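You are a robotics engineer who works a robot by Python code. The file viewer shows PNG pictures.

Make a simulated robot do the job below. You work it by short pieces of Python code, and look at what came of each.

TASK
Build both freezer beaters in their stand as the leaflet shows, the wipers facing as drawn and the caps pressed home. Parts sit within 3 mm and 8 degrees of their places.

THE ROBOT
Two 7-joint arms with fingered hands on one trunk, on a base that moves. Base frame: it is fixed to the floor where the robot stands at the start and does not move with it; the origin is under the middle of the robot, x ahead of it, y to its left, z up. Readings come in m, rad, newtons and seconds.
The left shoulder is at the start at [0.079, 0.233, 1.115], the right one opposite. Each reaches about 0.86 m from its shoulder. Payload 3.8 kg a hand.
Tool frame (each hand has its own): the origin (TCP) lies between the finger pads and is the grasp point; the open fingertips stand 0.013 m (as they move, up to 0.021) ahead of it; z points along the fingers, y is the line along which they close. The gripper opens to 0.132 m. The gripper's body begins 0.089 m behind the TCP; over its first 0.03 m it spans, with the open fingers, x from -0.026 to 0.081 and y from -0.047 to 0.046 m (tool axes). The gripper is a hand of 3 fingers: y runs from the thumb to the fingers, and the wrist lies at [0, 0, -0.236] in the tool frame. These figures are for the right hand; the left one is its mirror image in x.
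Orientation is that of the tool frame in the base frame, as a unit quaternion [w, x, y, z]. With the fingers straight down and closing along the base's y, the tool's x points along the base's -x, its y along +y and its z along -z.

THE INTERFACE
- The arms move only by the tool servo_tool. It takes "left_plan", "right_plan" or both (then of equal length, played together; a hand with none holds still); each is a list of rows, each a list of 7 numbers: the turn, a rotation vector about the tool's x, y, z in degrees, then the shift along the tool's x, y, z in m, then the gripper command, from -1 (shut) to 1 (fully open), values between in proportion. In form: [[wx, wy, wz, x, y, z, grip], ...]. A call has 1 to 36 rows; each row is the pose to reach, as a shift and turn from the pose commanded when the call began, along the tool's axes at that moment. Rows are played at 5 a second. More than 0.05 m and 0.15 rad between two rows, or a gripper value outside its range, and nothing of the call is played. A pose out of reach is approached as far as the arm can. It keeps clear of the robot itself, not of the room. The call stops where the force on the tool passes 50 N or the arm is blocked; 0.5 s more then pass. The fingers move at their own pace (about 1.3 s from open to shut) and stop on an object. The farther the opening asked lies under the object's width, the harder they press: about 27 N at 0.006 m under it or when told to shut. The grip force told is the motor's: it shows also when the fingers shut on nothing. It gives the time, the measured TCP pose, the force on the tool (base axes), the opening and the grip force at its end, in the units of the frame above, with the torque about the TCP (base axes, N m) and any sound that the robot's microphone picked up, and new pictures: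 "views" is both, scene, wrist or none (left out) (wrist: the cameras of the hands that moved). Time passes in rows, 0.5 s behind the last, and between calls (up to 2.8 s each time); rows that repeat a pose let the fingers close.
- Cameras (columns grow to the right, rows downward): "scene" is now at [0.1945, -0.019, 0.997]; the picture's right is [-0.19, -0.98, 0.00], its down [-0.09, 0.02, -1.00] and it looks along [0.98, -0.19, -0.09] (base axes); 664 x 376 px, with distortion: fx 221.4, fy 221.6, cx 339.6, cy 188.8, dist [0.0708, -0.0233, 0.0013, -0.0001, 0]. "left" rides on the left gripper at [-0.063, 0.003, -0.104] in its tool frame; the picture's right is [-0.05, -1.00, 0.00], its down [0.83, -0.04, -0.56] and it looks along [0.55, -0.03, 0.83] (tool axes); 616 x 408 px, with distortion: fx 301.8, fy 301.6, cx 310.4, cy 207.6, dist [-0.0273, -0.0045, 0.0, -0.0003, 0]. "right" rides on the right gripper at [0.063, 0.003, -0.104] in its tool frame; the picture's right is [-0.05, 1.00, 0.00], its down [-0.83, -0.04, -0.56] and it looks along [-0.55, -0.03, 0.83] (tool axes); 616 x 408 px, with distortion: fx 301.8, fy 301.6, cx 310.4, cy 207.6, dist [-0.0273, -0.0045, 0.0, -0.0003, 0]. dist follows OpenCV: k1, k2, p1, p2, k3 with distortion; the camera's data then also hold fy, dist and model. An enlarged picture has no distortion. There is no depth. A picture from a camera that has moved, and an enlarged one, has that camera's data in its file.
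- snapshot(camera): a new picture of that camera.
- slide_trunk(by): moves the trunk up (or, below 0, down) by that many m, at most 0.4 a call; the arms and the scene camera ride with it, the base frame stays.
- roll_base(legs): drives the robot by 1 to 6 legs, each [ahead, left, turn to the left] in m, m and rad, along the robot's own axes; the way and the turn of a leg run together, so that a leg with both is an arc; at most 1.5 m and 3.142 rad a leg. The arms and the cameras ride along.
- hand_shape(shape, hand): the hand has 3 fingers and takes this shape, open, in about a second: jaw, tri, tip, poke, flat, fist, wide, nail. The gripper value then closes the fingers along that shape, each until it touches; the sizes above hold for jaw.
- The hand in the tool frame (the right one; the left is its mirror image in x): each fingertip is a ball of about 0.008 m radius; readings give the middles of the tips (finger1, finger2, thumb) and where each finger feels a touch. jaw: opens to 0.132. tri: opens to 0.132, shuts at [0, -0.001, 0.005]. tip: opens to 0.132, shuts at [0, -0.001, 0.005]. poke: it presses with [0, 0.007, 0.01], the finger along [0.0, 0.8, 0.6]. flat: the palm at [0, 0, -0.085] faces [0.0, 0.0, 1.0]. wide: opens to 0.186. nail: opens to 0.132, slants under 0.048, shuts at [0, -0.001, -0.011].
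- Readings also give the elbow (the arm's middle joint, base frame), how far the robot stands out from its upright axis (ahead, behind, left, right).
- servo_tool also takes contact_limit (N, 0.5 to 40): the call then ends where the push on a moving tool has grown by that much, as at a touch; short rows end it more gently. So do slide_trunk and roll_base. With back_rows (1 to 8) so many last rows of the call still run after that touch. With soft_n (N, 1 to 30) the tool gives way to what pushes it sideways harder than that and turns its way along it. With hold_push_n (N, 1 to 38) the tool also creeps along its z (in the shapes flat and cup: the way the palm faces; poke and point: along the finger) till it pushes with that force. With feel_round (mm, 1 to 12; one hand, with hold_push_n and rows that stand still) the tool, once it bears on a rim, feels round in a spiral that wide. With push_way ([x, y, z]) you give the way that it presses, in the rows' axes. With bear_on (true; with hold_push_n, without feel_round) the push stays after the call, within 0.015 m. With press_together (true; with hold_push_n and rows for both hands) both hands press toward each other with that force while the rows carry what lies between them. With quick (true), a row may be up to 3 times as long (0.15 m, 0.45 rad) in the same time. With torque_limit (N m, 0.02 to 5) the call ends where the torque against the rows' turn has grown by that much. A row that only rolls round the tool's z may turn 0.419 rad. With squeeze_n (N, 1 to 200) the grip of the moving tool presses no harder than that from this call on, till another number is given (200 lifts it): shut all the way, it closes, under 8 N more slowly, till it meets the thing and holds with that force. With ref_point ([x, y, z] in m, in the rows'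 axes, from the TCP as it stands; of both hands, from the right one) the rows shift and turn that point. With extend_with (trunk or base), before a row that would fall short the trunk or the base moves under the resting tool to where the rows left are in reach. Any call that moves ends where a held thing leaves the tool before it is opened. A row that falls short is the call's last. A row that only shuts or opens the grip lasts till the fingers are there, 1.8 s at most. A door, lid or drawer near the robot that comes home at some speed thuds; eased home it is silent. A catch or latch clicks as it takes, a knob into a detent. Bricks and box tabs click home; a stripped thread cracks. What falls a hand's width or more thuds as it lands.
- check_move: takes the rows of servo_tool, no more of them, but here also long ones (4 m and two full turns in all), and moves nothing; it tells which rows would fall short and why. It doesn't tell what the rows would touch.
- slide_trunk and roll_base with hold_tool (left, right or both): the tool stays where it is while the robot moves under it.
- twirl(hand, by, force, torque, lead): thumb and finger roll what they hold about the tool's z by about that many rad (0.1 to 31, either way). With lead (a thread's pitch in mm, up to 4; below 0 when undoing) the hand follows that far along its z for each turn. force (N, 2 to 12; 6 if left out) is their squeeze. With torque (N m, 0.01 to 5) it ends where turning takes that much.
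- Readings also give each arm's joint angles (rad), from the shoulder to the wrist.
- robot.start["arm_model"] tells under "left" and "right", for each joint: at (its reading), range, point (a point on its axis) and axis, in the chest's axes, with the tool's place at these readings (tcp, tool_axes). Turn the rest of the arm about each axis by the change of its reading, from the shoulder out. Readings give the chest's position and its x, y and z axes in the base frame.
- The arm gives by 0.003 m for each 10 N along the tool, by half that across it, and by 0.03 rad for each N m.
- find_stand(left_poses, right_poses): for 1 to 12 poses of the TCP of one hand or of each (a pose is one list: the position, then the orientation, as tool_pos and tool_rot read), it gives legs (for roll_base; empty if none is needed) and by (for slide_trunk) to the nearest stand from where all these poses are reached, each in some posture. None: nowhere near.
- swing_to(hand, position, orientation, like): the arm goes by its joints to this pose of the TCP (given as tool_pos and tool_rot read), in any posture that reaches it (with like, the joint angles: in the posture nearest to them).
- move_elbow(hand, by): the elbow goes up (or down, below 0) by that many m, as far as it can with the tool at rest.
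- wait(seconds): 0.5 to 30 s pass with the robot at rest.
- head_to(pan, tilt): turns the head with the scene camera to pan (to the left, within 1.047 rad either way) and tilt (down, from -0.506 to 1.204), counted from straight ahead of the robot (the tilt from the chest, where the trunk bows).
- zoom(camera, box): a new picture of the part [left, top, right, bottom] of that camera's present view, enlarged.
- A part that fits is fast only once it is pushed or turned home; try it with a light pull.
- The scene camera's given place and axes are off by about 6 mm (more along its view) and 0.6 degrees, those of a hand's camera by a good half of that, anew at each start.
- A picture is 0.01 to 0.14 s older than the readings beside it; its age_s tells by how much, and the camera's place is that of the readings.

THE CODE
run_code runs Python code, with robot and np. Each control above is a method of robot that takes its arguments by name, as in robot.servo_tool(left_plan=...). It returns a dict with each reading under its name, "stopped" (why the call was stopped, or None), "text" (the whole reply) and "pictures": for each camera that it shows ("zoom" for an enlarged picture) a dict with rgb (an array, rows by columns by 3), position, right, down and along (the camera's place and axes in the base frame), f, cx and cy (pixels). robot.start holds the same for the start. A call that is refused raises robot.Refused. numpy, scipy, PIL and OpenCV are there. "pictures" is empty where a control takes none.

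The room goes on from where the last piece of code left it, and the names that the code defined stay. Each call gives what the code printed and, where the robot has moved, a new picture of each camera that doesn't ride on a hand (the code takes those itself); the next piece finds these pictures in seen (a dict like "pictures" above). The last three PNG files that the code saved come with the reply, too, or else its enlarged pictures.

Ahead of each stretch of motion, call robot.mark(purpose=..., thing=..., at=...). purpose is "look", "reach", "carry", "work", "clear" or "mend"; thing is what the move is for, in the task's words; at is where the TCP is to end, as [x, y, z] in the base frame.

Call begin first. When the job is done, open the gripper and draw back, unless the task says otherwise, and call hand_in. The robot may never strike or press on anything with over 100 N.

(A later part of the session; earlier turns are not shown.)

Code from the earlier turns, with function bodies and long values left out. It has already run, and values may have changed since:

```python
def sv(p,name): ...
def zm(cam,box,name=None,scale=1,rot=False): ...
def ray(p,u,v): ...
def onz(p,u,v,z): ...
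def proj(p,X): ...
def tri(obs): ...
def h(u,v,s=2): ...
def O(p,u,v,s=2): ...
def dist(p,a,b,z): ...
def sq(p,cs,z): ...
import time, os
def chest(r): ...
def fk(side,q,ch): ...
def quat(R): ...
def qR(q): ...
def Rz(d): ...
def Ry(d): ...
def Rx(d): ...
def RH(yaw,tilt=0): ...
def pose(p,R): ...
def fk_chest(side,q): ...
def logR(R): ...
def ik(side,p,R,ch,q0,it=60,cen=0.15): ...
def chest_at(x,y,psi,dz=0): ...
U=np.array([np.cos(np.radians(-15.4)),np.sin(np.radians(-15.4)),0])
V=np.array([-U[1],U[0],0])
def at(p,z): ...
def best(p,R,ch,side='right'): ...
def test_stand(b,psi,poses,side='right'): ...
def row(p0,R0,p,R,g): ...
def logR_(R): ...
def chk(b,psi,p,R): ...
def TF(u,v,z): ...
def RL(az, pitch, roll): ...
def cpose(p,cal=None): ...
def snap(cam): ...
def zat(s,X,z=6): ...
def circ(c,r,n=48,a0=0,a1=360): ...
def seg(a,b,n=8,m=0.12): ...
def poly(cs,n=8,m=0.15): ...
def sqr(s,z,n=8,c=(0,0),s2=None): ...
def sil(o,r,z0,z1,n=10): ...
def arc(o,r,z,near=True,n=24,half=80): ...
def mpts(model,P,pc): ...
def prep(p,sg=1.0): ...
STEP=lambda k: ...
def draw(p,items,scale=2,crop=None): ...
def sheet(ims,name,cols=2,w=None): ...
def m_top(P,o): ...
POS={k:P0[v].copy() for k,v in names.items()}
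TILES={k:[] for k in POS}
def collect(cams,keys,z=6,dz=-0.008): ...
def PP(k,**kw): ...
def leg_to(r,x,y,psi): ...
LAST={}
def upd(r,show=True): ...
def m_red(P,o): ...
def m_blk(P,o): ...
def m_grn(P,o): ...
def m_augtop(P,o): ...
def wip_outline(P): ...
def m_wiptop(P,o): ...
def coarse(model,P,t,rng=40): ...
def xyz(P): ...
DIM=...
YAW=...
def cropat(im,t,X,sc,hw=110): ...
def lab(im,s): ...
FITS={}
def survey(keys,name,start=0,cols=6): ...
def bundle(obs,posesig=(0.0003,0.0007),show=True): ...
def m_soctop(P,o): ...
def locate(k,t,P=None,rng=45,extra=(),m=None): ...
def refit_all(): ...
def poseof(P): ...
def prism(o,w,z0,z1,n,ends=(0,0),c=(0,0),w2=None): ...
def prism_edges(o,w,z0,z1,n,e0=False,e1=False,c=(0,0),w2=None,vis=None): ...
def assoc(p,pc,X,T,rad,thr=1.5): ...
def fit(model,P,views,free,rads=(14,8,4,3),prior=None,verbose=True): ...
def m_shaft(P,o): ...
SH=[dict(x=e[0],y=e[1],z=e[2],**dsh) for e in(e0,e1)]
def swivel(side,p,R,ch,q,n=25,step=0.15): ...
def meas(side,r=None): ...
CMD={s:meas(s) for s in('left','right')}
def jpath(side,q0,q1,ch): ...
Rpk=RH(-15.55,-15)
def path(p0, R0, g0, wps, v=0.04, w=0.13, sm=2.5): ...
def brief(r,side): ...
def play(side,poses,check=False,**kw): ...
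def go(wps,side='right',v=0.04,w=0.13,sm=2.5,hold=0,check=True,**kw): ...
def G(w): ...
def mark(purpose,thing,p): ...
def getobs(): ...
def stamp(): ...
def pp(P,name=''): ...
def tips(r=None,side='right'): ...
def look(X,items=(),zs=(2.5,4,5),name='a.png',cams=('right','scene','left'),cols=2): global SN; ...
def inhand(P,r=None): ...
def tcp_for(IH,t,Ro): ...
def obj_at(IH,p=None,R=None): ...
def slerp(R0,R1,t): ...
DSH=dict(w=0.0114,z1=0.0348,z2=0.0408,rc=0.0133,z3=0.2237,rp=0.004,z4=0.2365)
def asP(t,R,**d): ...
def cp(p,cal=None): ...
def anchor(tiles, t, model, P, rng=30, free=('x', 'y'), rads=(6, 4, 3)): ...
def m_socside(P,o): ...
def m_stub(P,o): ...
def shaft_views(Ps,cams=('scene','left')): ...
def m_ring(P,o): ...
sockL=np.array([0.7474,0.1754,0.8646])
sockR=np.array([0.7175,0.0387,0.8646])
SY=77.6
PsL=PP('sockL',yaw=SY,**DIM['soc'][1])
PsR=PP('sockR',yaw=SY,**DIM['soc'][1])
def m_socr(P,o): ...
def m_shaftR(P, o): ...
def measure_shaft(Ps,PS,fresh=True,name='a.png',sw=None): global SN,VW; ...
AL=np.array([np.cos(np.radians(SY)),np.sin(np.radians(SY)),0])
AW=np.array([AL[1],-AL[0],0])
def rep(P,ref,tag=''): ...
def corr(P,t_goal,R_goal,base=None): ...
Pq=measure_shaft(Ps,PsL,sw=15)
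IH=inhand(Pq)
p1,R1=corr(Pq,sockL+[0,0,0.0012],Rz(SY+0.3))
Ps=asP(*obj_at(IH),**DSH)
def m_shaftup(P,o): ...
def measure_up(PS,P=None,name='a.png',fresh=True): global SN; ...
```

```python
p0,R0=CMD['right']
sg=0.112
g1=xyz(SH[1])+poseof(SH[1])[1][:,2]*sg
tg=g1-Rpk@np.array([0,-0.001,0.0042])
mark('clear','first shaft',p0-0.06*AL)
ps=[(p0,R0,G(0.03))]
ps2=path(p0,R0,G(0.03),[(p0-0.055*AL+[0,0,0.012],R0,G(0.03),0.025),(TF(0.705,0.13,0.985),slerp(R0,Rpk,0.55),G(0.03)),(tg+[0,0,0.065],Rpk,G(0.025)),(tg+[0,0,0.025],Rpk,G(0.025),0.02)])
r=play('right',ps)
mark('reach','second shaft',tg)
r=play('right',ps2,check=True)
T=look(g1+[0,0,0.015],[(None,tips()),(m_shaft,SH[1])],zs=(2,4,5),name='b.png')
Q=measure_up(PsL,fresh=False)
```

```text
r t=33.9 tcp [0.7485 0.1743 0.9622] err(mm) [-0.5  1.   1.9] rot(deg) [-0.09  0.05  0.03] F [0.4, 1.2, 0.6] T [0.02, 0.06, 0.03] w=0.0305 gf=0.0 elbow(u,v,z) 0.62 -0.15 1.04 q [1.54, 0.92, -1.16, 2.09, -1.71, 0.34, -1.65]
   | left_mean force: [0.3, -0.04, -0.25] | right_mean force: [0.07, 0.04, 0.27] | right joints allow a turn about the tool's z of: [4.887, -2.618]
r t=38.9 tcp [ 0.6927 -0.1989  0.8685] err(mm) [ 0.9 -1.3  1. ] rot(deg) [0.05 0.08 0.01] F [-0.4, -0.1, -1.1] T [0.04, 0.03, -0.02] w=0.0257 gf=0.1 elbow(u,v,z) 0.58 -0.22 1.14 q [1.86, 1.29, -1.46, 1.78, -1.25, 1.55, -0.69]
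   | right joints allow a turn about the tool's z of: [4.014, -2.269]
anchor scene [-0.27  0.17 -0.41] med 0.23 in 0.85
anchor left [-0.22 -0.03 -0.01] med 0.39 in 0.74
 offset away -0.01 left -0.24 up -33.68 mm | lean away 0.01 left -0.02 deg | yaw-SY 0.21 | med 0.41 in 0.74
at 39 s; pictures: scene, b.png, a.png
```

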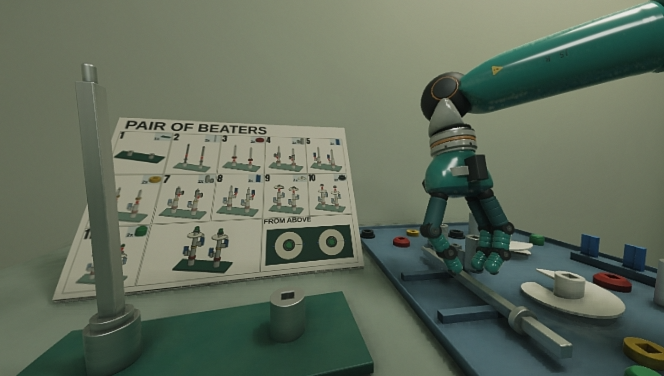

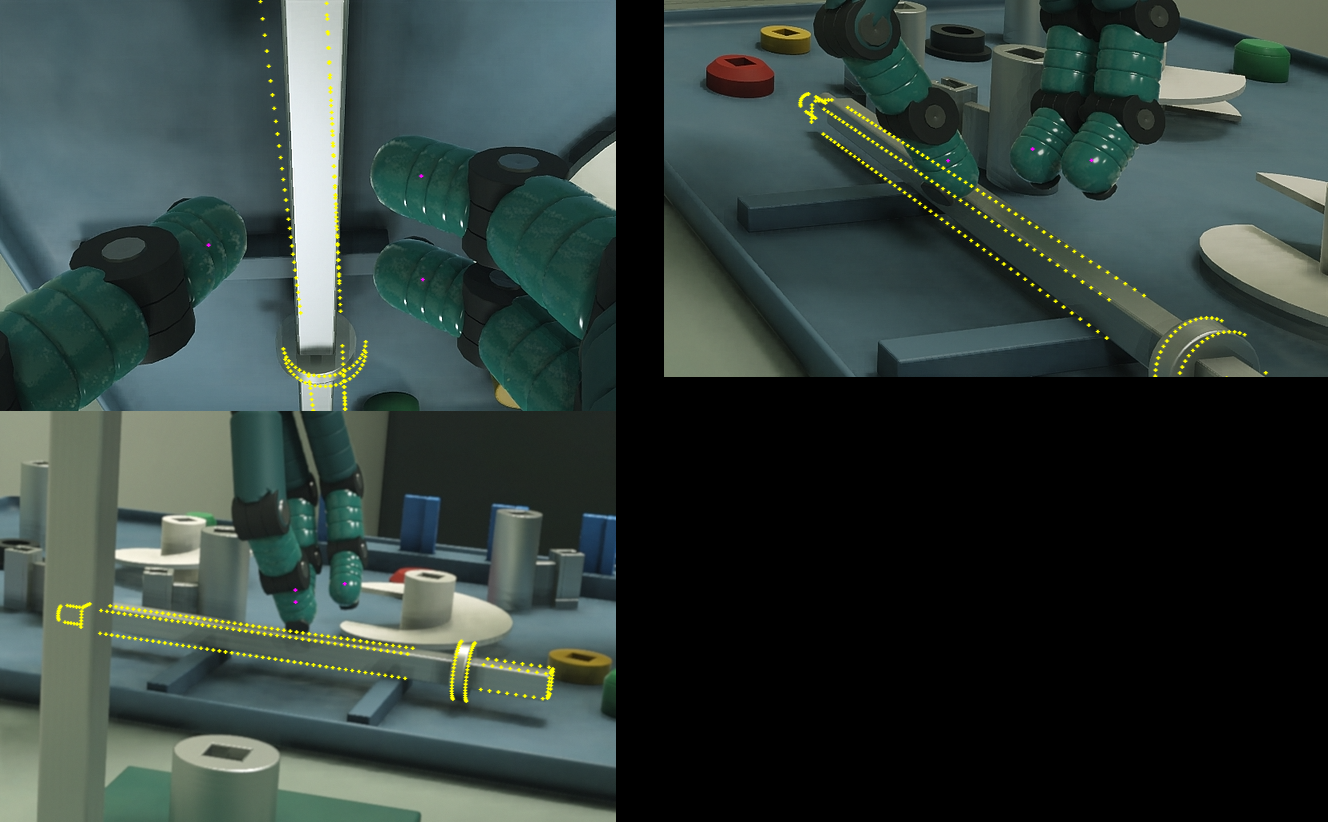

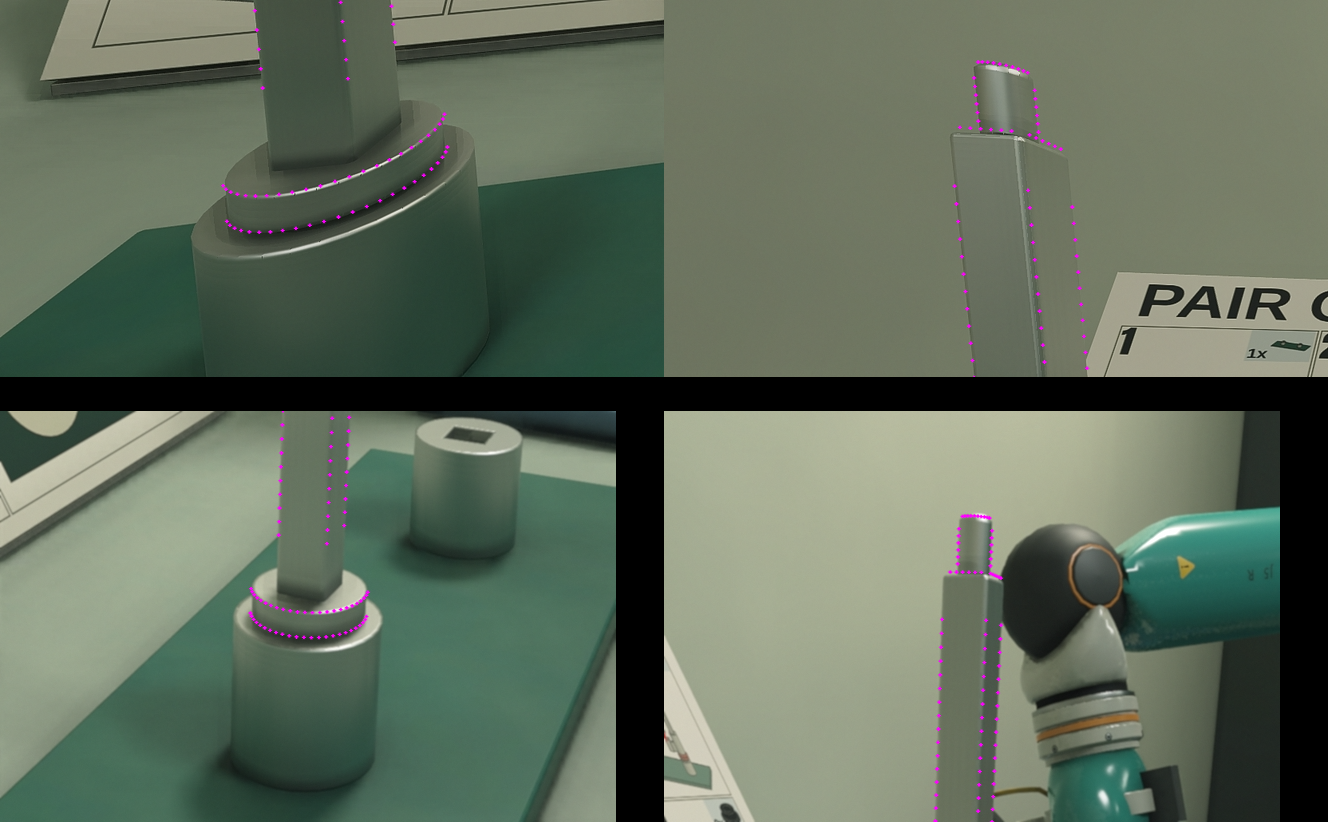

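```python
TS3=[zat(SN['right'],g1,2),zat(SN['right'],g1-U*0.08,3),zat(SN['scene'],g1-U*0.08,4),zat(SN['scene'],g1+U*0.07,5)]
bestQ=None
for d in(1.5,2.5):
    P=dict(SH[1]); P['rx']+=d*np.sign((poseof(dict(P,rx=P['rx']+1))[1][:,2]-poseof(P)[1][:,2])@(-V)); c=xyz(P)+V*0.003*d/2; P.update(x=c[0],y=c[1])
    Q=fit(m_shaft,P,TS3,['x','y','rx'],rads=(12,8,5,3))
    if bestQ is None or Q['_in']>bestQ['_in']: bestQ=Q
SH[1]=bestQ; ax=poseof(SH[1])[1][:,2]; yw=np.degrees(np.arctan2(ax[1],ax[0])); print(yw)
sheet([draw(t,[(m_shaft,SH[1])],1) for t in TS3],'a.png')
```

```text
x=0.5842 y=-0.1625 z=0.8385 w=0.0114 z1=0.0348 z2=0.0408 rc=0.0133 z3=0.2237 rp=0.0042 z4=0.2369 rx=3.26 ry=0.05 yaw=0.00 _med=0.92 _n=439.00 _in=0.54
 x=0.5842 y=-0.1625 z=0.8385 w=0.0114 z1=0.0348 z2=0.0408 rc=0.0133 z3=0.2237 rp=0.0042 z4=0.2369 rx=3.26 ry=0.05 yaw=0.00 _med=0.92 _n=439.00 _in=0.54
-18.658783393037364
at 39 s; pictures: a.png
```

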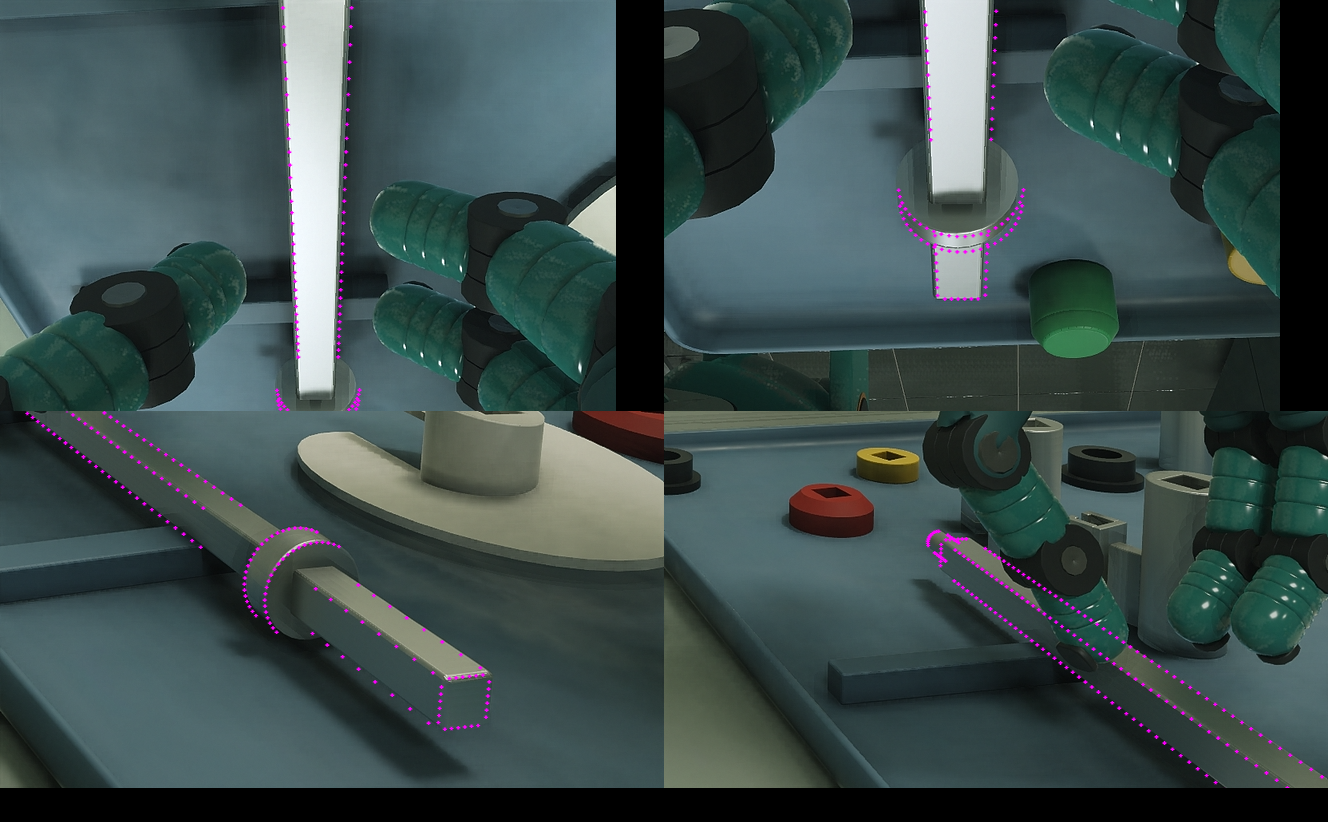

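```python
Rp2=RH(yw,-15); g1=xyz(SH[1])+ax*sg; tg=g1-Rp2@np.array([0,-0.0015,0.0042])
mark('reach','second shaft',tg)
r=go([(tg+[0,0,0.013],Rp2,G(0.025),0.005),(tg,Rp2,G(0.025),0.005)],sm=1,contact_limit=5)
assert not r['stopped']
r=play('right',[(tg,Rp2,-1.0)]); print(r['right_fingertips'])
assert r['right_width']>0.006
IH=inhand(SH[1])
pT,RT=tcp_for(IH,sockR+[0,0,0.011],Rz(SY))
p0,R0=CMD['right']
wps=[(p0+[0,0,0.06],R0,-1,0.025),(TF(0.70,0.11,1.01),slerp(R0,RT,0.62),-1),(pT+[0,0,0.022],RT,-1),(pT,RT,-1,0.015)]
ps=path(p0,R0,-1,wps,w=0.12)
lo=min(obj_at(IH,p,R)[0][2] for p,R,g in ps[4:-3]); print(lo,len(ps)); assert lo>0.875
mark('carry','second shaft',pT-[0,0,0.045])
r=play('right',ps,check=True)
Ps=asP(*obj_at(IH),**DSH); rep(Ps,sockR,'by readings')
Pq=measure_shaft(Ps,PsR,sw=45)
```

```text
r t=40.5 tcp [ 0.6909 -0.2     0.8437] err(mm) [0.  0.1 1.2] rot(deg) [ 0.    0.14 -0.03] F [-0.7, -0.7, 3.1] T [-0.08, 0.01, -0.01] w=0.0258 gf=0.0 elbow(u,v,z) 0.58 -0.22 1.14 q [1.81, 1.29, -1.47, 1.77, -1.28, 1.5, -0.65]
   | right_touch: [[0.0155, 0.0189, 0.0159], -, -] | right joints allow a turn about the tool's z of: [3.665, -2.269]
r t=42.0 tcp [ 0.6908 -0.2018  0.8439] err(mm) [-0.1 -1.7  1.4] rot(deg) [-0.24  0.07 -0.  ] F [-0.9, -3.5, 5.7] T [-0.17, -0.03, -0.04] w=0.0080 gf=14.3 elbow(u,v,z) 0.58 -0.22 1.14 q [1.82, 1.29, -1.47, 1.77, -1.28, 1.5, -0.65]
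   | left_mean force: [-0.18, -0.03, 0.22] | right_mean force: [-0.82, -2.17, 4.56] | right_touch: [[0.0159, 0.0105, 0.0154], -, -] | right joints allow a turn about the tool's z of: [3.665, -2.269]
[[0.0117, 0.0108, 0.0075], [-0.0113, 0.0108, 0.0059], [0.0005, -0.0165, 0.005]]
0.8938445166888341 25
r t=47.5 tcp [0.72   0.0318 0.9895] err(mm) [ 0.6 -0.9  0.3] rot(deg) [-0.04 -0.1  -0.02] F [-0.4, 0.0, -4.3] T [0.02, -0.01, 0.01] w=0.0077 gf=26.5 elbow(u,v,z) 0.53 -0.26 1.05 q [1.24, 1.28, -0.85, 2.09, -0.66, 0.59, -2.7]
   | right_touch: [[0.0127, 0.0043, 0.0049], [-0.0113, 0.0032, 0.0056], [0.0001, -0.0085, 0.0039]] | right joints allow a turn about the tool's z of: [6.283, -0.698]
by readings offset away 1.02 left -0.75 up 11.33 mm | lean away -0.11 left 0.02 deg | yaw-SY -0.02 | med 0.00 in 0.00
anchor scene [-0.18  0.08 -0.33] med 0.34 in 0.75
anchor left [-0.09 -0.1   0.28] med 0.61 in 0.68
anchor right [-2.79 -1.66 -0.84] med 0.59 in 0.85
 offset away -1.79 left -1.17 up 8.95 mm | lean away 1.61 left -1.58 deg | yaw-SY 3.88 | med 0.49 in 0.72
 offset away -1.82 left -1.20 up 8.95 mm | lean away 1.62 left -1.57 deg | yaw-SY 3.94 | med 0.51 in 0.71
at 48 s; pictures: scene, a.png
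```

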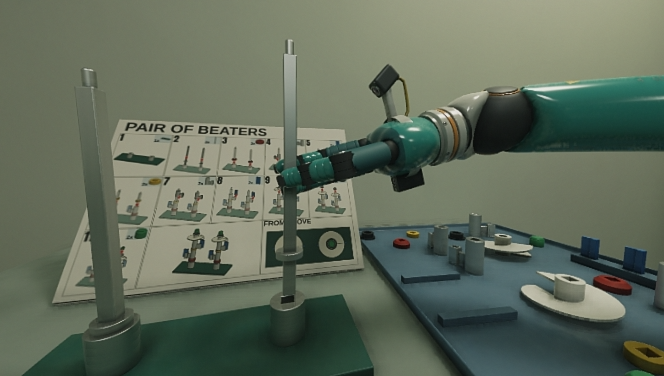

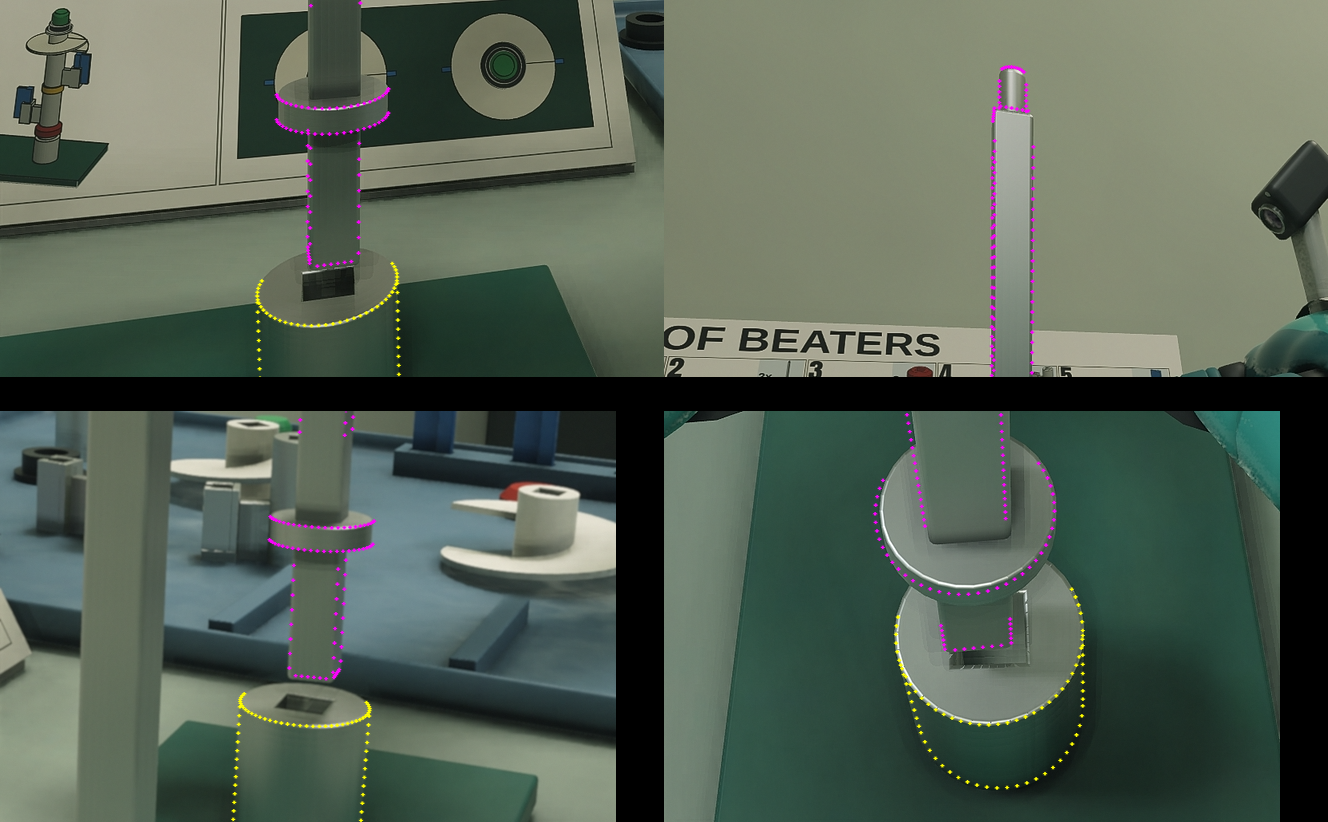

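```python
Pq['yaw']-=0.3
IH=inhand(Pq)
p1,R1=corr(Pq,sockR+[0,0,0.0035],Rz(SY))
r=go([(p1,R1,-1)],v=0.004,w=0.03,sm=1,hold=1)
Ps=asP(*obj_at(IH),**DSH); rep(Ps,sockR,'by readings')
Pq=measure_shaft(Ps,PsR,sw=15)
```

```text
r t=48.9 tcp [0.7182 0.0362 0.9833] err(mm) [-0.5 -0.9 -0.6] rot(deg) [ 0.22 -0.1  -0.09] F [-0.3, 0.5, -2.5] T [-0.02, -0.03, -0.01] w=0.0075 gf=26.8 elbow(u,v,z) 0.53 -0.26 1.06 q [1.28, 1.32, -0.92, 2.17, -0.76, 0.46, -2.62]
   | right_touch: [[0.0119, 0.004, 0.0054], [-0.0106, 0.0038, 0.0041], [0.0006, -0.0081, 0.0042]] | right joints allow a turn about the tool's z of: [6.283, -0.698]
by readings offset away -1.22 left 0.22 up 2.55 mm | lean away 0.06 left -0.26 deg | yaw-SY -0.08 | med 0.00 in 0.00
anchor scene [-0.14  0.14 -0.29] med 0.32 in 0.76
anchor left [-0.1  -0.05  0.14] med 0.58 in 0.70
anchor right [-2.05 -1.85 -0.9 ] med 0.57 in 0.82
 offset away -1.19 left 0.10 up 4.08 mm | lean away 0.33 left 0.25 deg | yaw-SY 0.31 | med 0.45 in 0.70
 offset away -1.02 left -0.01 up 4.06 mm | lean away 0.28 left 0.29 deg | yaw-SY 0.37 | med 0.51 in 0.68
at 49 s; pictures: scene, a.png
```

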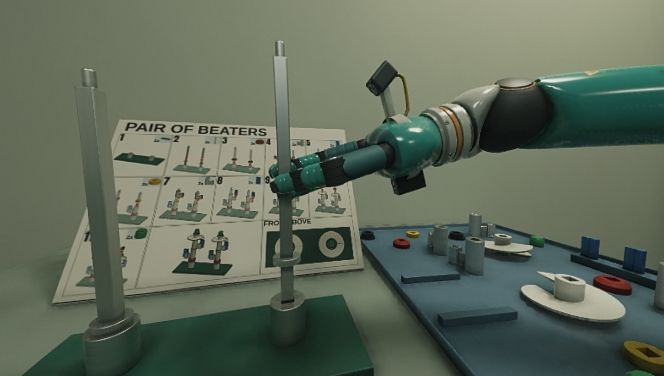

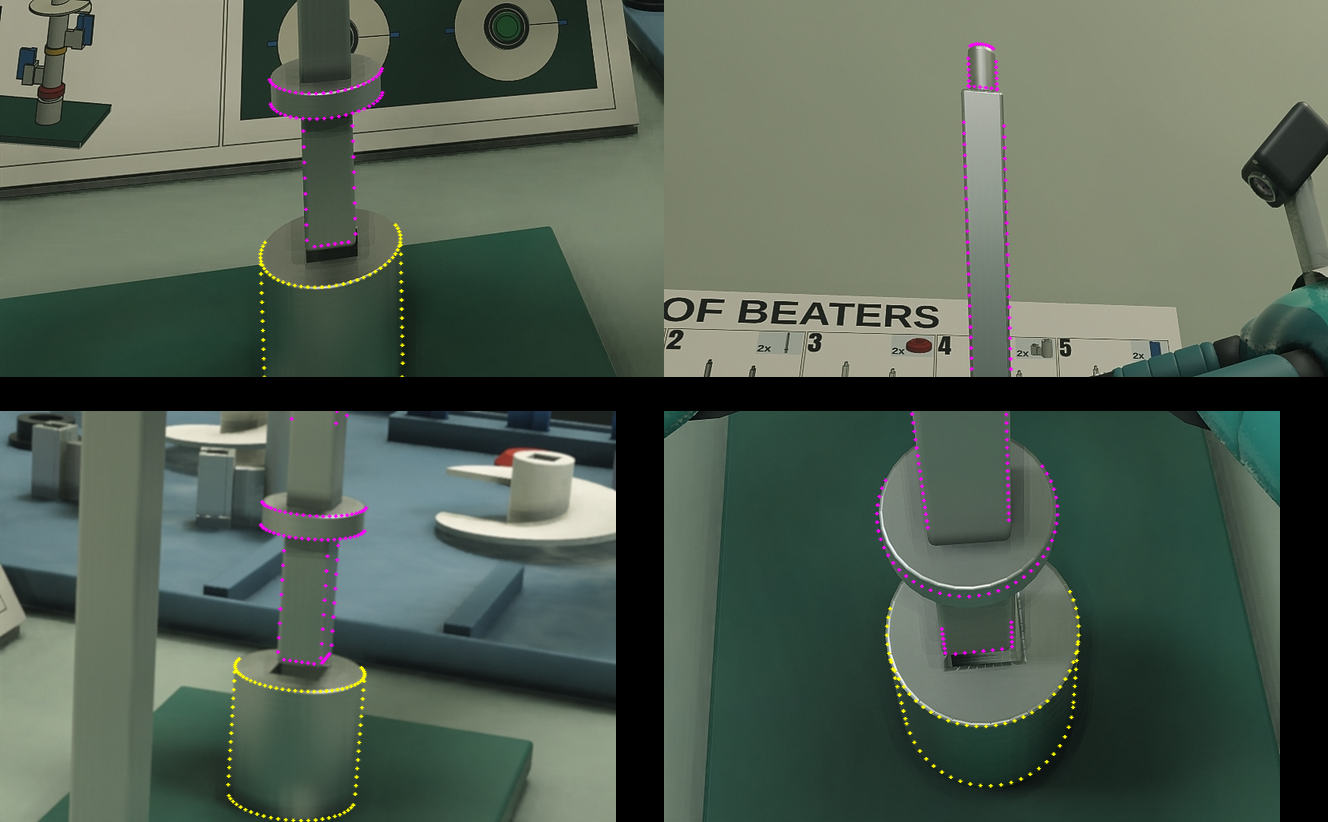

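```python
IH=inhand(Pq)
p1,R1=corr(Pq,sockR+[0,0,0.002]+0.0001*AW,Rz(SY+0.1))
r=go([(p1,R1,-1,0.001),(p1-[0,0,0.006],R1,-1,0.002),(p1-[0,0,0.0375],R1,-1,0.005)],sm=0.5,contact_limit=6)
Ps=asP(*obj_at(IH),**DSH); rep(Ps,sockR,'by readings')
Q=measure_up(PsR,Ps)
```

```text
r t=51.8 tcp [0.719  0.0358 0.9463] err(mm) [-0.1 -0.7  1.9] rot(deg) [0.   0.24 0.18] F [0.0, 0.2, 0.9] T [0.02, -0.03, 0.03] w=0.0075 gf=27.0 elbow(u,v,z) 0.53 -0.26 1.04 q [1.19, 1.27, -0.92, 2.13, -0.78, 0.46, -2.7]
   | right_touch: [[0.012, 0.0035, 0.0055], [-0.0105, 0.0034, 0.0058], [0.0002, -0.0079, 0.0044]] | right joints allow a turn about the tool's z of: [6.283, -0.698]
by readings offset away -0.15 left -0.23 up -32.94 mm | lean away 0.28 left 0.29 deg | yaw-SY 0.37 | med 0.00 in 0.00
anchor scene [-0.11  0.18 -0.25] med 0.49 in 0.72
anchor left [-0.06 -0.03  0.08] med 0.54 in 0.70
 offset away 0.03 left -0.46 up -33.56 mm | lean away -0.01 left 0.41 deg | yaw-SY -0.80 | med 0.41 in 0.75
at 52 s; pictures: scene, a.png
```

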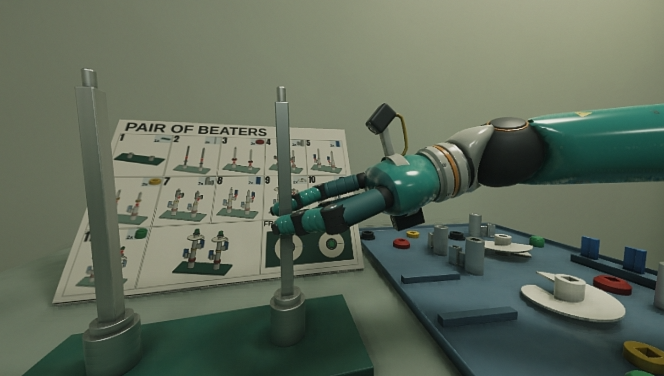

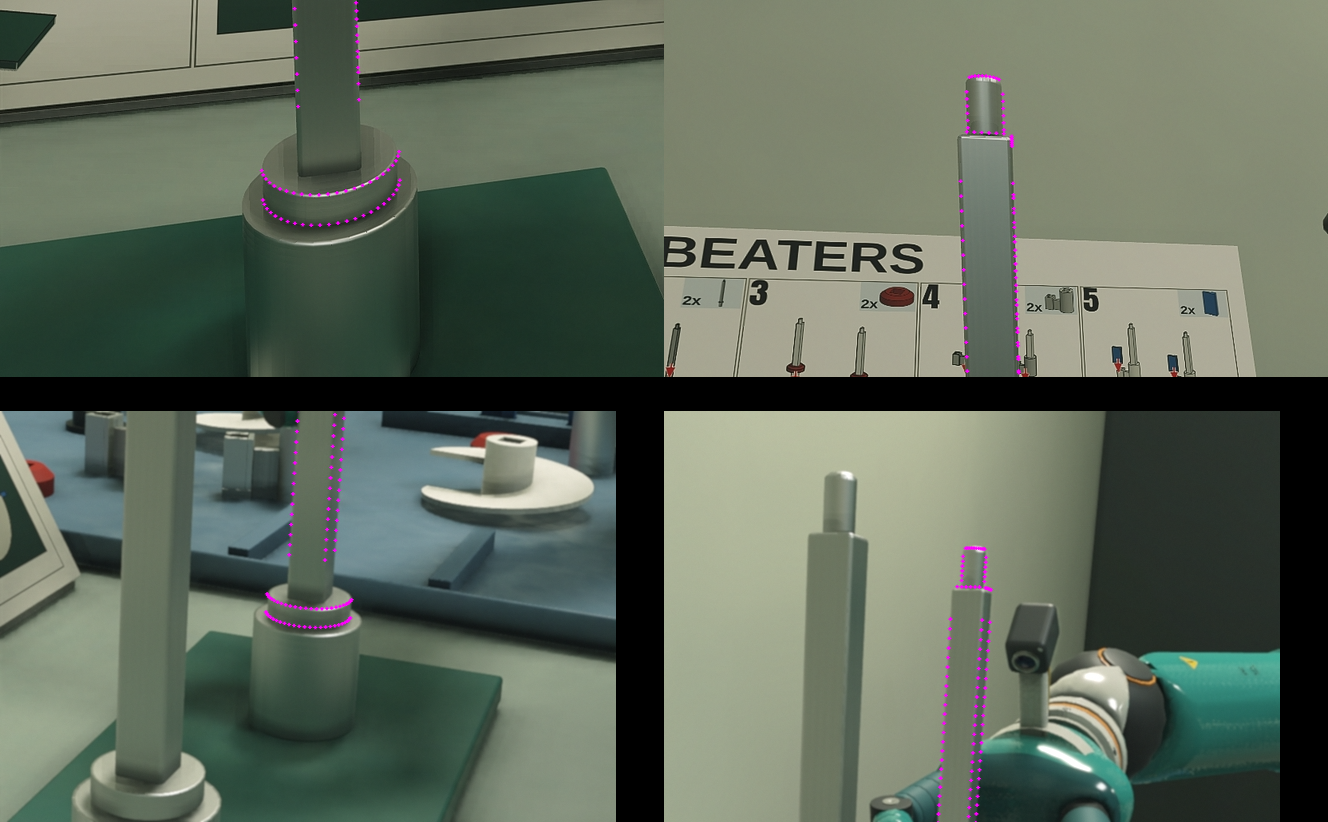

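```python
FLOOR=0.8228
for k in('grn1','wip2','wip3'):
    pass
POS['wip2']=POS['wip1']+(POS['wip4']-POS['wip1'])/3; POS['wip3']=POS['wip1']+(POS['wip4']-POS['wip1'])*2/3
Qg=fit(m_grn,dict(PP('grn1',yaw=0,**DIM['grn'][1]),z=0.842),[TILES['grn1'][6]],['x','y'],rads=(3,),verbose=False)
POS['grn1']=tri([(cp(TILES['grn1'][i]),)+tuple(FITS['grn1',i]['_uv']) for i in(2,6)])[0]
for k in POS: print(k,POS[k],'u,v %.3f %.3f'%(POS[k]@U,POS[k]@V),YAW[k])
def dirv(a): return np.array([np.cos(np.radians(a)),np.sin(np.radians(a)),0])
GONE=set()
def obstacles(skip=()):
    o=[]
    for k,p in POS.items():
        if k in GONE or k[:3]=='soc': continue
        t=k[:3]; me=k in skip
        if t=='hub':
            if not me: o.append((k,p,0.013,p[2]))
            o+= [(k,p+dirv(YAW[k])*0.030,0.0105,FLOOR+0.033),(k,p+dirv(YAW[k])*0.018,0.005,FLOOR+0.028)]
        elif me: continue
        elif t=='aug': o+=[(k,p,0.013,p[2]),(k,p,0.045,FLOOR+0.024)]
        elif t=='wip': o+=[(k,p,0.0055,p[2]),(k,p+U*0.008,0.003,p[2]),(k,p+U*0.016,0.003,p[2])]
        else: o.append((k,p,{'red':0.018,'yel':0.015,'blk':0.019,'grn':0.012}[t],p[2]))
    for u in np.arange(0.57,0.80,0.012): o.append(('rack',TF(u,POS['wip1']@V,0),0.013,FLOOR+0.013))
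    for u in np.arange(0.56,1.03,0.008): o+=[('rim',TF(u,0.083,0),0.003,FLOOR+0.012),('rim',TF(u,-0.338,0),0.003,FLOOR+0.012)]
    for v in np.arange(-0.338,0.083,0.008): o+=[('rim',TF(0.553,v,0),0.003,FLOOR+0.012),('rim',TF(1.012,v,0),0.003,FLOOR+0.012)]
    return o
def hand_spheres(w):
    ty=w/2+0.0065; S=[]
    for x,sg_ in((0.012,1),(-0.012,1),(0,-1)):
        J=np.array([[x,sg_*ty,0.005,0.0085],[x*1.1,sg_*(ty+0.014),-0.009,0.012],[x*1.25,sg_*(ty+0.024),-0.037,0.013],[x*1.4,sg_*0.03,-0.085,0.012]])
        for a,b in zip(J[:-1],J[1:]): S+=[a+(b-a)*t for t in(0,0.33,0.66)]
    S+=[[0,y,-0.112,0.028] for y in(-0.02,0,0.02)]+[[0.068,0,-0.112,0.019],[0.04,0,-0.108,0.008],[-0.036,0,-0.106,0.013],[-0.036,0,-0.122,0.013],[0,0,-0.15,0.032],[0,0,-0.19,0.034],[0,0,-0.236,0.038]]
    return np.array(S)
def clearance(p,R,w,obs):
    S=hand_spheres(w); C=S[:,:3]@R.T+p; O_=np.array([[o[1][0],o[1][1],o[2],o[3]] for o in obs])
    dr=np.maximum(np.hypot(C[:,None,0]-O_[None,:,0],C[:,None,1]-O_[None,:,1])-O_[None,:,2],0); dz=np.maximum(C[:,None,2]-O_[None,:,3],0)
    d=np.hypot(dr,dz)-S[:,None,3]; i,j=np.unravel_index(d.argmin(),d.shape); return d[i,j],obs[j][0]
order=['red1','red2','hub1','hub2','wip1','wip2','yel1','yel2','hub3','hub4','wip3','wip4','aug1','aug2','blk1','blk2','grn1','grn2']
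GZ={'red':0.0155,'yel':0.0155,'hub':0.051,'wip':0.045,'aug':0.033,'blk':0.0155,'grn':0.018}; GW={'red':0.046,'yel':0.040,'hub':0.036,'wip':0.02,'aug':0.036,'blk':0.04,'grn':0.034}
print('yaw ',' '.join('%4d'%y for y in range(-120,121,15)))
for k in order:
    ob=obstacles([k]); print(k,' '.join('%4.0f'%(1000*clearance(at(POS[k],FLOOR+GZ[k[:3]]),RH(y),GW[k[:3]],ob)[0]) for y in range(-120,121,15))); GONE.add(k)
GONE=set()
```

```text
yel1 [ 0.556  -0.2421  0.8326] u,v 0.600 -0.086 -30
grn1 [ 0.5469 -0.1828  0.8436] u,v 0.576 -0.031 0
aug1 [ 0.6277 -0.2877  0.8586] u,v 0.682 -0.111 -23
aug2 [ 0.765  -0.4036  0.8585] u,v 0.845 -0.186 -146.7
hub1 [ 0.7342 -0.2726  0.8776] u,v 0.780 -0.068 1.6
hub2 [ 0.8131 -0.2896  0.8776] u,v 0.861 -0.063 -22.8
hub3 [ 0.57   -0.3936  0.8776] u,v 0.654 -0.228 -161
hub4 [ 0.8636 -0.4682  0.8772] u,v 0.957 -0.222 -132.2
red1 [ 0.8776 -0.246   0.8367] u,v 0.911 -0.004 -8.8
red2 [ 0.6225 -0.4015  0.8367] u,v 0.707 -0.222 -39.5
blk1 [ 0.9594 -0.211   0.8366] u,v 0.981 0.051 0
blk2 [ 0.8676 -0.4076  0.8365] u,v 0.945 -0.163 0
grn2 [ 0.7628 -0.5222  0.8415] u,v 0.874 -0.301 0
yel2 [ 0.9213 -0.3203  0.8325] u,v 0.973 -0.064 3.5
wip1 [ 0.5069 -0.438   0.8711] u,v 0.605 -0.288 -15.5
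wip2 [ 0.5596 -0.4525  0.8713] u,v 0.660 -0.288 -15.5
wip3 [ 0.6123 -0.4669  0.8714] u,v 0.714 -0.288 -15.5
wip4 [ 0.6649 -0.4814  0.8716] u,v 0.769 -0.288 -15.5
sockL [0.7474 0.1754 0.8646] u,v 0.674 0.368 -12.4
sockR [0.7175 0.0387 0.8646] u,v 0.681 0.228 -12.4
yaw  -120 -105  -90  -75  -60  -45  -30  -15    0   15   30   45   60   75   90  105  120
red1   29   18    5   -3   -3   -5   -1   -5    2   13   21   18   20   20   15    6   -1
red2  -13  -13  -13  -13   -5    3   -5   -3   -5   -4    3    6   -6  -13  -13   -4    8
hub1    6    5    5    5    5    8   13   17   16   11    6    5    5    5    5    5    5
hub2    5    5    5    7   11   16   18   13    8    5    5    5    5    5    5    5    5
wip1    9    7   10   14   11   10   11   14   19   17   10    5    6   11    6    5    9
wip2    9    7   10   15   19   14    7    3    4    9   10    5    6   10    6    5    9
yel1  -12   -9   -2   -0    2    6   13    5   -2   -8  -12  -12  -11  -12  -12   -5    5
yel2   -3   -4   -3   -1    3    8   16   13    5   -1   -3   -5   -5   -4   -5   -5   -4
hub3    5    5    5    5    5    5    5    5    9   14   19   14   10    6    5    5    5
hub4   11    7    5    5    5    5    5    5    5    5    9   14   19   14    9    6    5
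wip3    9    7   10   15   19   19   19   19   19   17   10    5    6   10    6    5   10
wip4   19   19   19   19   19   19   19   19   19   19   19   19   19   19   19   19   19
aug1   70   73   78   79   82   88   95   91   83   76   72   72   76   80   81   85   91
aug2   47   43   41   44   49   55   54   53   57   58   51   44   40   40   42   39   41
blk1   -7   -7   -7   -6   -3   -5   -6   -7   -6   -6   -7   -8   -8   -7   -8   -8   -8
blk2   16   15   16   20   26   34   44   40   31   23   17   14   13   15   13   14   17
grn1   -7   -8   -7   -7   -7   -7   -6   -0    4   -1   -4   -8   -8   -8   -7   -8   -5
grn2   17   13    6    1   -2   -3   -3   -1   -3   -3   -1    1    6   13   16    9    4
at 52 s; pictures: none, as the robot has not moved
```

```python
def reach_from(ub,vb,hd,p,R):
    x0,y0,h0=LAST['robot x, y, heading']; b=TF(ub,vb,0); Rr=Rz(np.degrees(h0)-(hd-15.4))
    p2=Rr@(p-b)+np.array([x0,y0,0]); R2=Rr@R; pc,Rc=CMD['right']
    rows=[row(pc,Rc,TF(0.70,0.0,1.0),RH(10),1),row(pc,Rc,p2+[0,0,0.05 if p2[2]<1.0 else 0],R2,1),row(pc,Rc,p2,R2,1)]
    t=robot.check_move(right_plan=rows)['text'].split('\n')[0]
    if t.startswith('every'): return 'ok'
    if 'another posture' in t: return 'post'
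    import re
    m=re.search(r'trunk moved by (-?[\d.]+)',t)
    if m: return 't'+m.group(1)
    m=re.search(r'short by ([\d.]+)',t); return 'X'+m.group(1)[1:]
PY={'red1':30,'red2':45,'hub1':-10,'hub2':-30,'wip1':-15.5,'wip4':-15.5,'yel1':-30,'yel2':-30,'hub3':10,'hub4':30,'aug1':0,'aug2':0,'blk1':0,'blk2':-15,'grn1':0,'grn2':70}
RP={k:(at(POS[k],FLOOR+GZ[k[:3]]),RH(y)) for k,y in PY.items()}
RP.update({'tL70':(at(sockL,1.125),RH(70)),'tL25':(at(sockL,1.10),RH(25)),'tR70':(at(sockR,1.125),RH(70)),'tR0':(at(sockR,1.10),RH(0)),
 'wLlo':(at(sockL,0.93)+0.04*AL,RH(SY)),'wRlo':(at(sockR,0.93)+0.04*AL,RH(SY)),'wLup':(at(sockL,1.0)-0.04*AL,RH(SY-180)),'wRup':(at(sockR,1.0)-0.04*AL,RH(SY-180))})
print(' '*16+' '.join('%6s'%k for k in RP)); t0=time.time()
for st in [(0.2605,0.2386,1.1),(0.26,0.24,15),(0.26,0.17,15),(0.26,0.17,28),(0.26,0.24,28)]:
    print('%-16s'%str(st)[:16]+' '.join('%6s'%reach_from(*st,*RP[k]) for k in RP))
print(time.time()-t0)
```

```text
red1   red2   hub1   hub2   wip1   wip4   yel1   yel2   hub3   hub4   aug1   aug2   blk1   blk2   grn1   grn2   tL70   tL25   tR70    tR0   wLlo   wRlo   wLup   wRup
(0.2605, 0.2386,    ok     ok     ok     ok     ok     ok     ok t-0.05     ok  X.038     ok     ok  t-0.1 t-0.05   post   post     ok     ok     ok     ok     ok     ok     ok     ok
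(0.26, 0.24, 15)    ok     ok     ok     ok   post     ok   post     ok     ok     ok     ok     ok     ok     ok  t0.05   post     ok     ok     ok     ok     ok     ok   post   post
(0.26, 0.17, 15)    ok     ok     ok     ok   post     ok  t0.05     ok     ok     ok     ok     ok     ok     ok  t0.05     ok     ok     ok     ok     ok     ok     ok   post   post
(0.26, 0.17, 28)    ok     ok     ok     ok   post     ok t-0.25     ok   post     ok     ok     ok     ok     ok t-0.25     ok     ok     ok     ok     ok     ok     ok   post   post
(0.26, 0.24, 28)    ok     ok     ok     ok   post     ok  t0.05     ok   post     ok   post     ok     ok     ok t-0.25   post     ok     ok     ok     ok     ok     ok   post   post
20.612640857696533
at 52 s; pictures: scene
```

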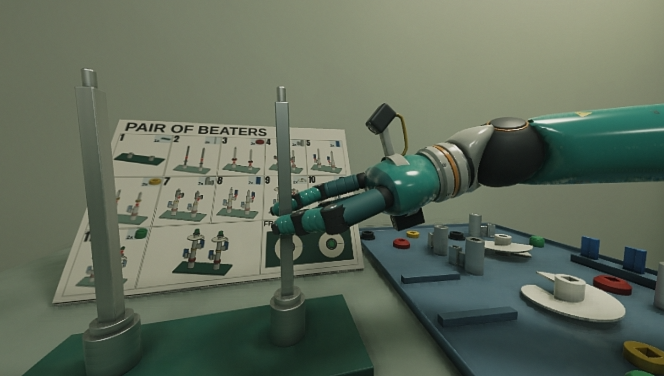

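```python
DIM['red'][1].update(r=0.018,rt=0.0133,h=0.014,hc=0.006,s=0.0128)
p0,R0=CMD['right']
Rk=RH(30); tg=at(POS['red1'],FLOOR+0.0165)-Rk@np.array([0,-0.001,0])
mark('clear','second shaft',p0-0.06*AL)
r=play('right',[(p0,R0,G(0.03))])
mark('reach','red ring',tg)
r=go([(p0-0.055*AL+[0,0,0.012],R0,G(0.03),0.025),(TF(0.77,0.05,0.97),slerp(R0,Rk,0.6),G(0.04)),(tg+[0,0,0.075],Rk,G(0.047)),(tg+[0,0,0.03],Rk,G(0.047),0.02)])
print(r['right_fingertips'])
Pr=PP('red1',yaw=YAW['red1'],**DIM['red'][1])
T=look(POS['red1']+[0,0,0.01],[(None,tips()),(m_red,Pr)],zs=(2.2,6,6),name='b.png')
QR=measure_up(PsR,fresh=False)
```

```text
r t=53.5 tcp [0.7188 0.0359 0.9461] err(mm) [-0.3 -0.6  1.7] rot(deg) [-0.02  0.43  0.22] F [-0.6, -0.1, 0.3] T [-0.03, 0.01, -0.03] w=0.0307 gf=0.1 elbow(u,v,z) 0.53 -0.26 1.04 q [1.19, 1.27, -0.92, 2.14, -0.79, 0.46, -2.7]
   | left_mean force: [-0.22, 0.04, 0.19] | right_mean force: [0.18, -0.08, 0.4] | right joints allow a turn about the tool's z of: [6.283, -0.698]
r t=57.6 tcp [ 0.8791 -0.2472  0.8692] err(mm) [ 1.  -0.3 -0.1] rot(deg) [0.05 0.25 0.02] F [0.1, -0.5, -0.4] T [0.0, -0.01, 0.02] w=0.0464 gf=0.1 elbow(u,v,z) 0.64 -0.12 1.11 q [1.81, 0.91, -1.28, 1.0, -1.54, 1.55, -1.85]
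   | right joints allow a turn about the tool's z of: [4.887, -1.047]
[[0.0119, 0.0307, 0.0049], [-0.0121, 0.0317, 0.0064], [-0.0002, -0.0323, 0.0041]]
anchor scene [-0.16  0.08 -0.28] med 0.43 in 0.77
anchor left [-0.29 -0.01  0.  ] med 0.42 in 0.71
 offset away -0.10 left 0.03 up -33.65 mm | lean away -0.06 left -0.01 deg | yaw-SY 0.59 | med 0.45 in 0.76
at 58 s; pictures: scene, b.png, a.png
```

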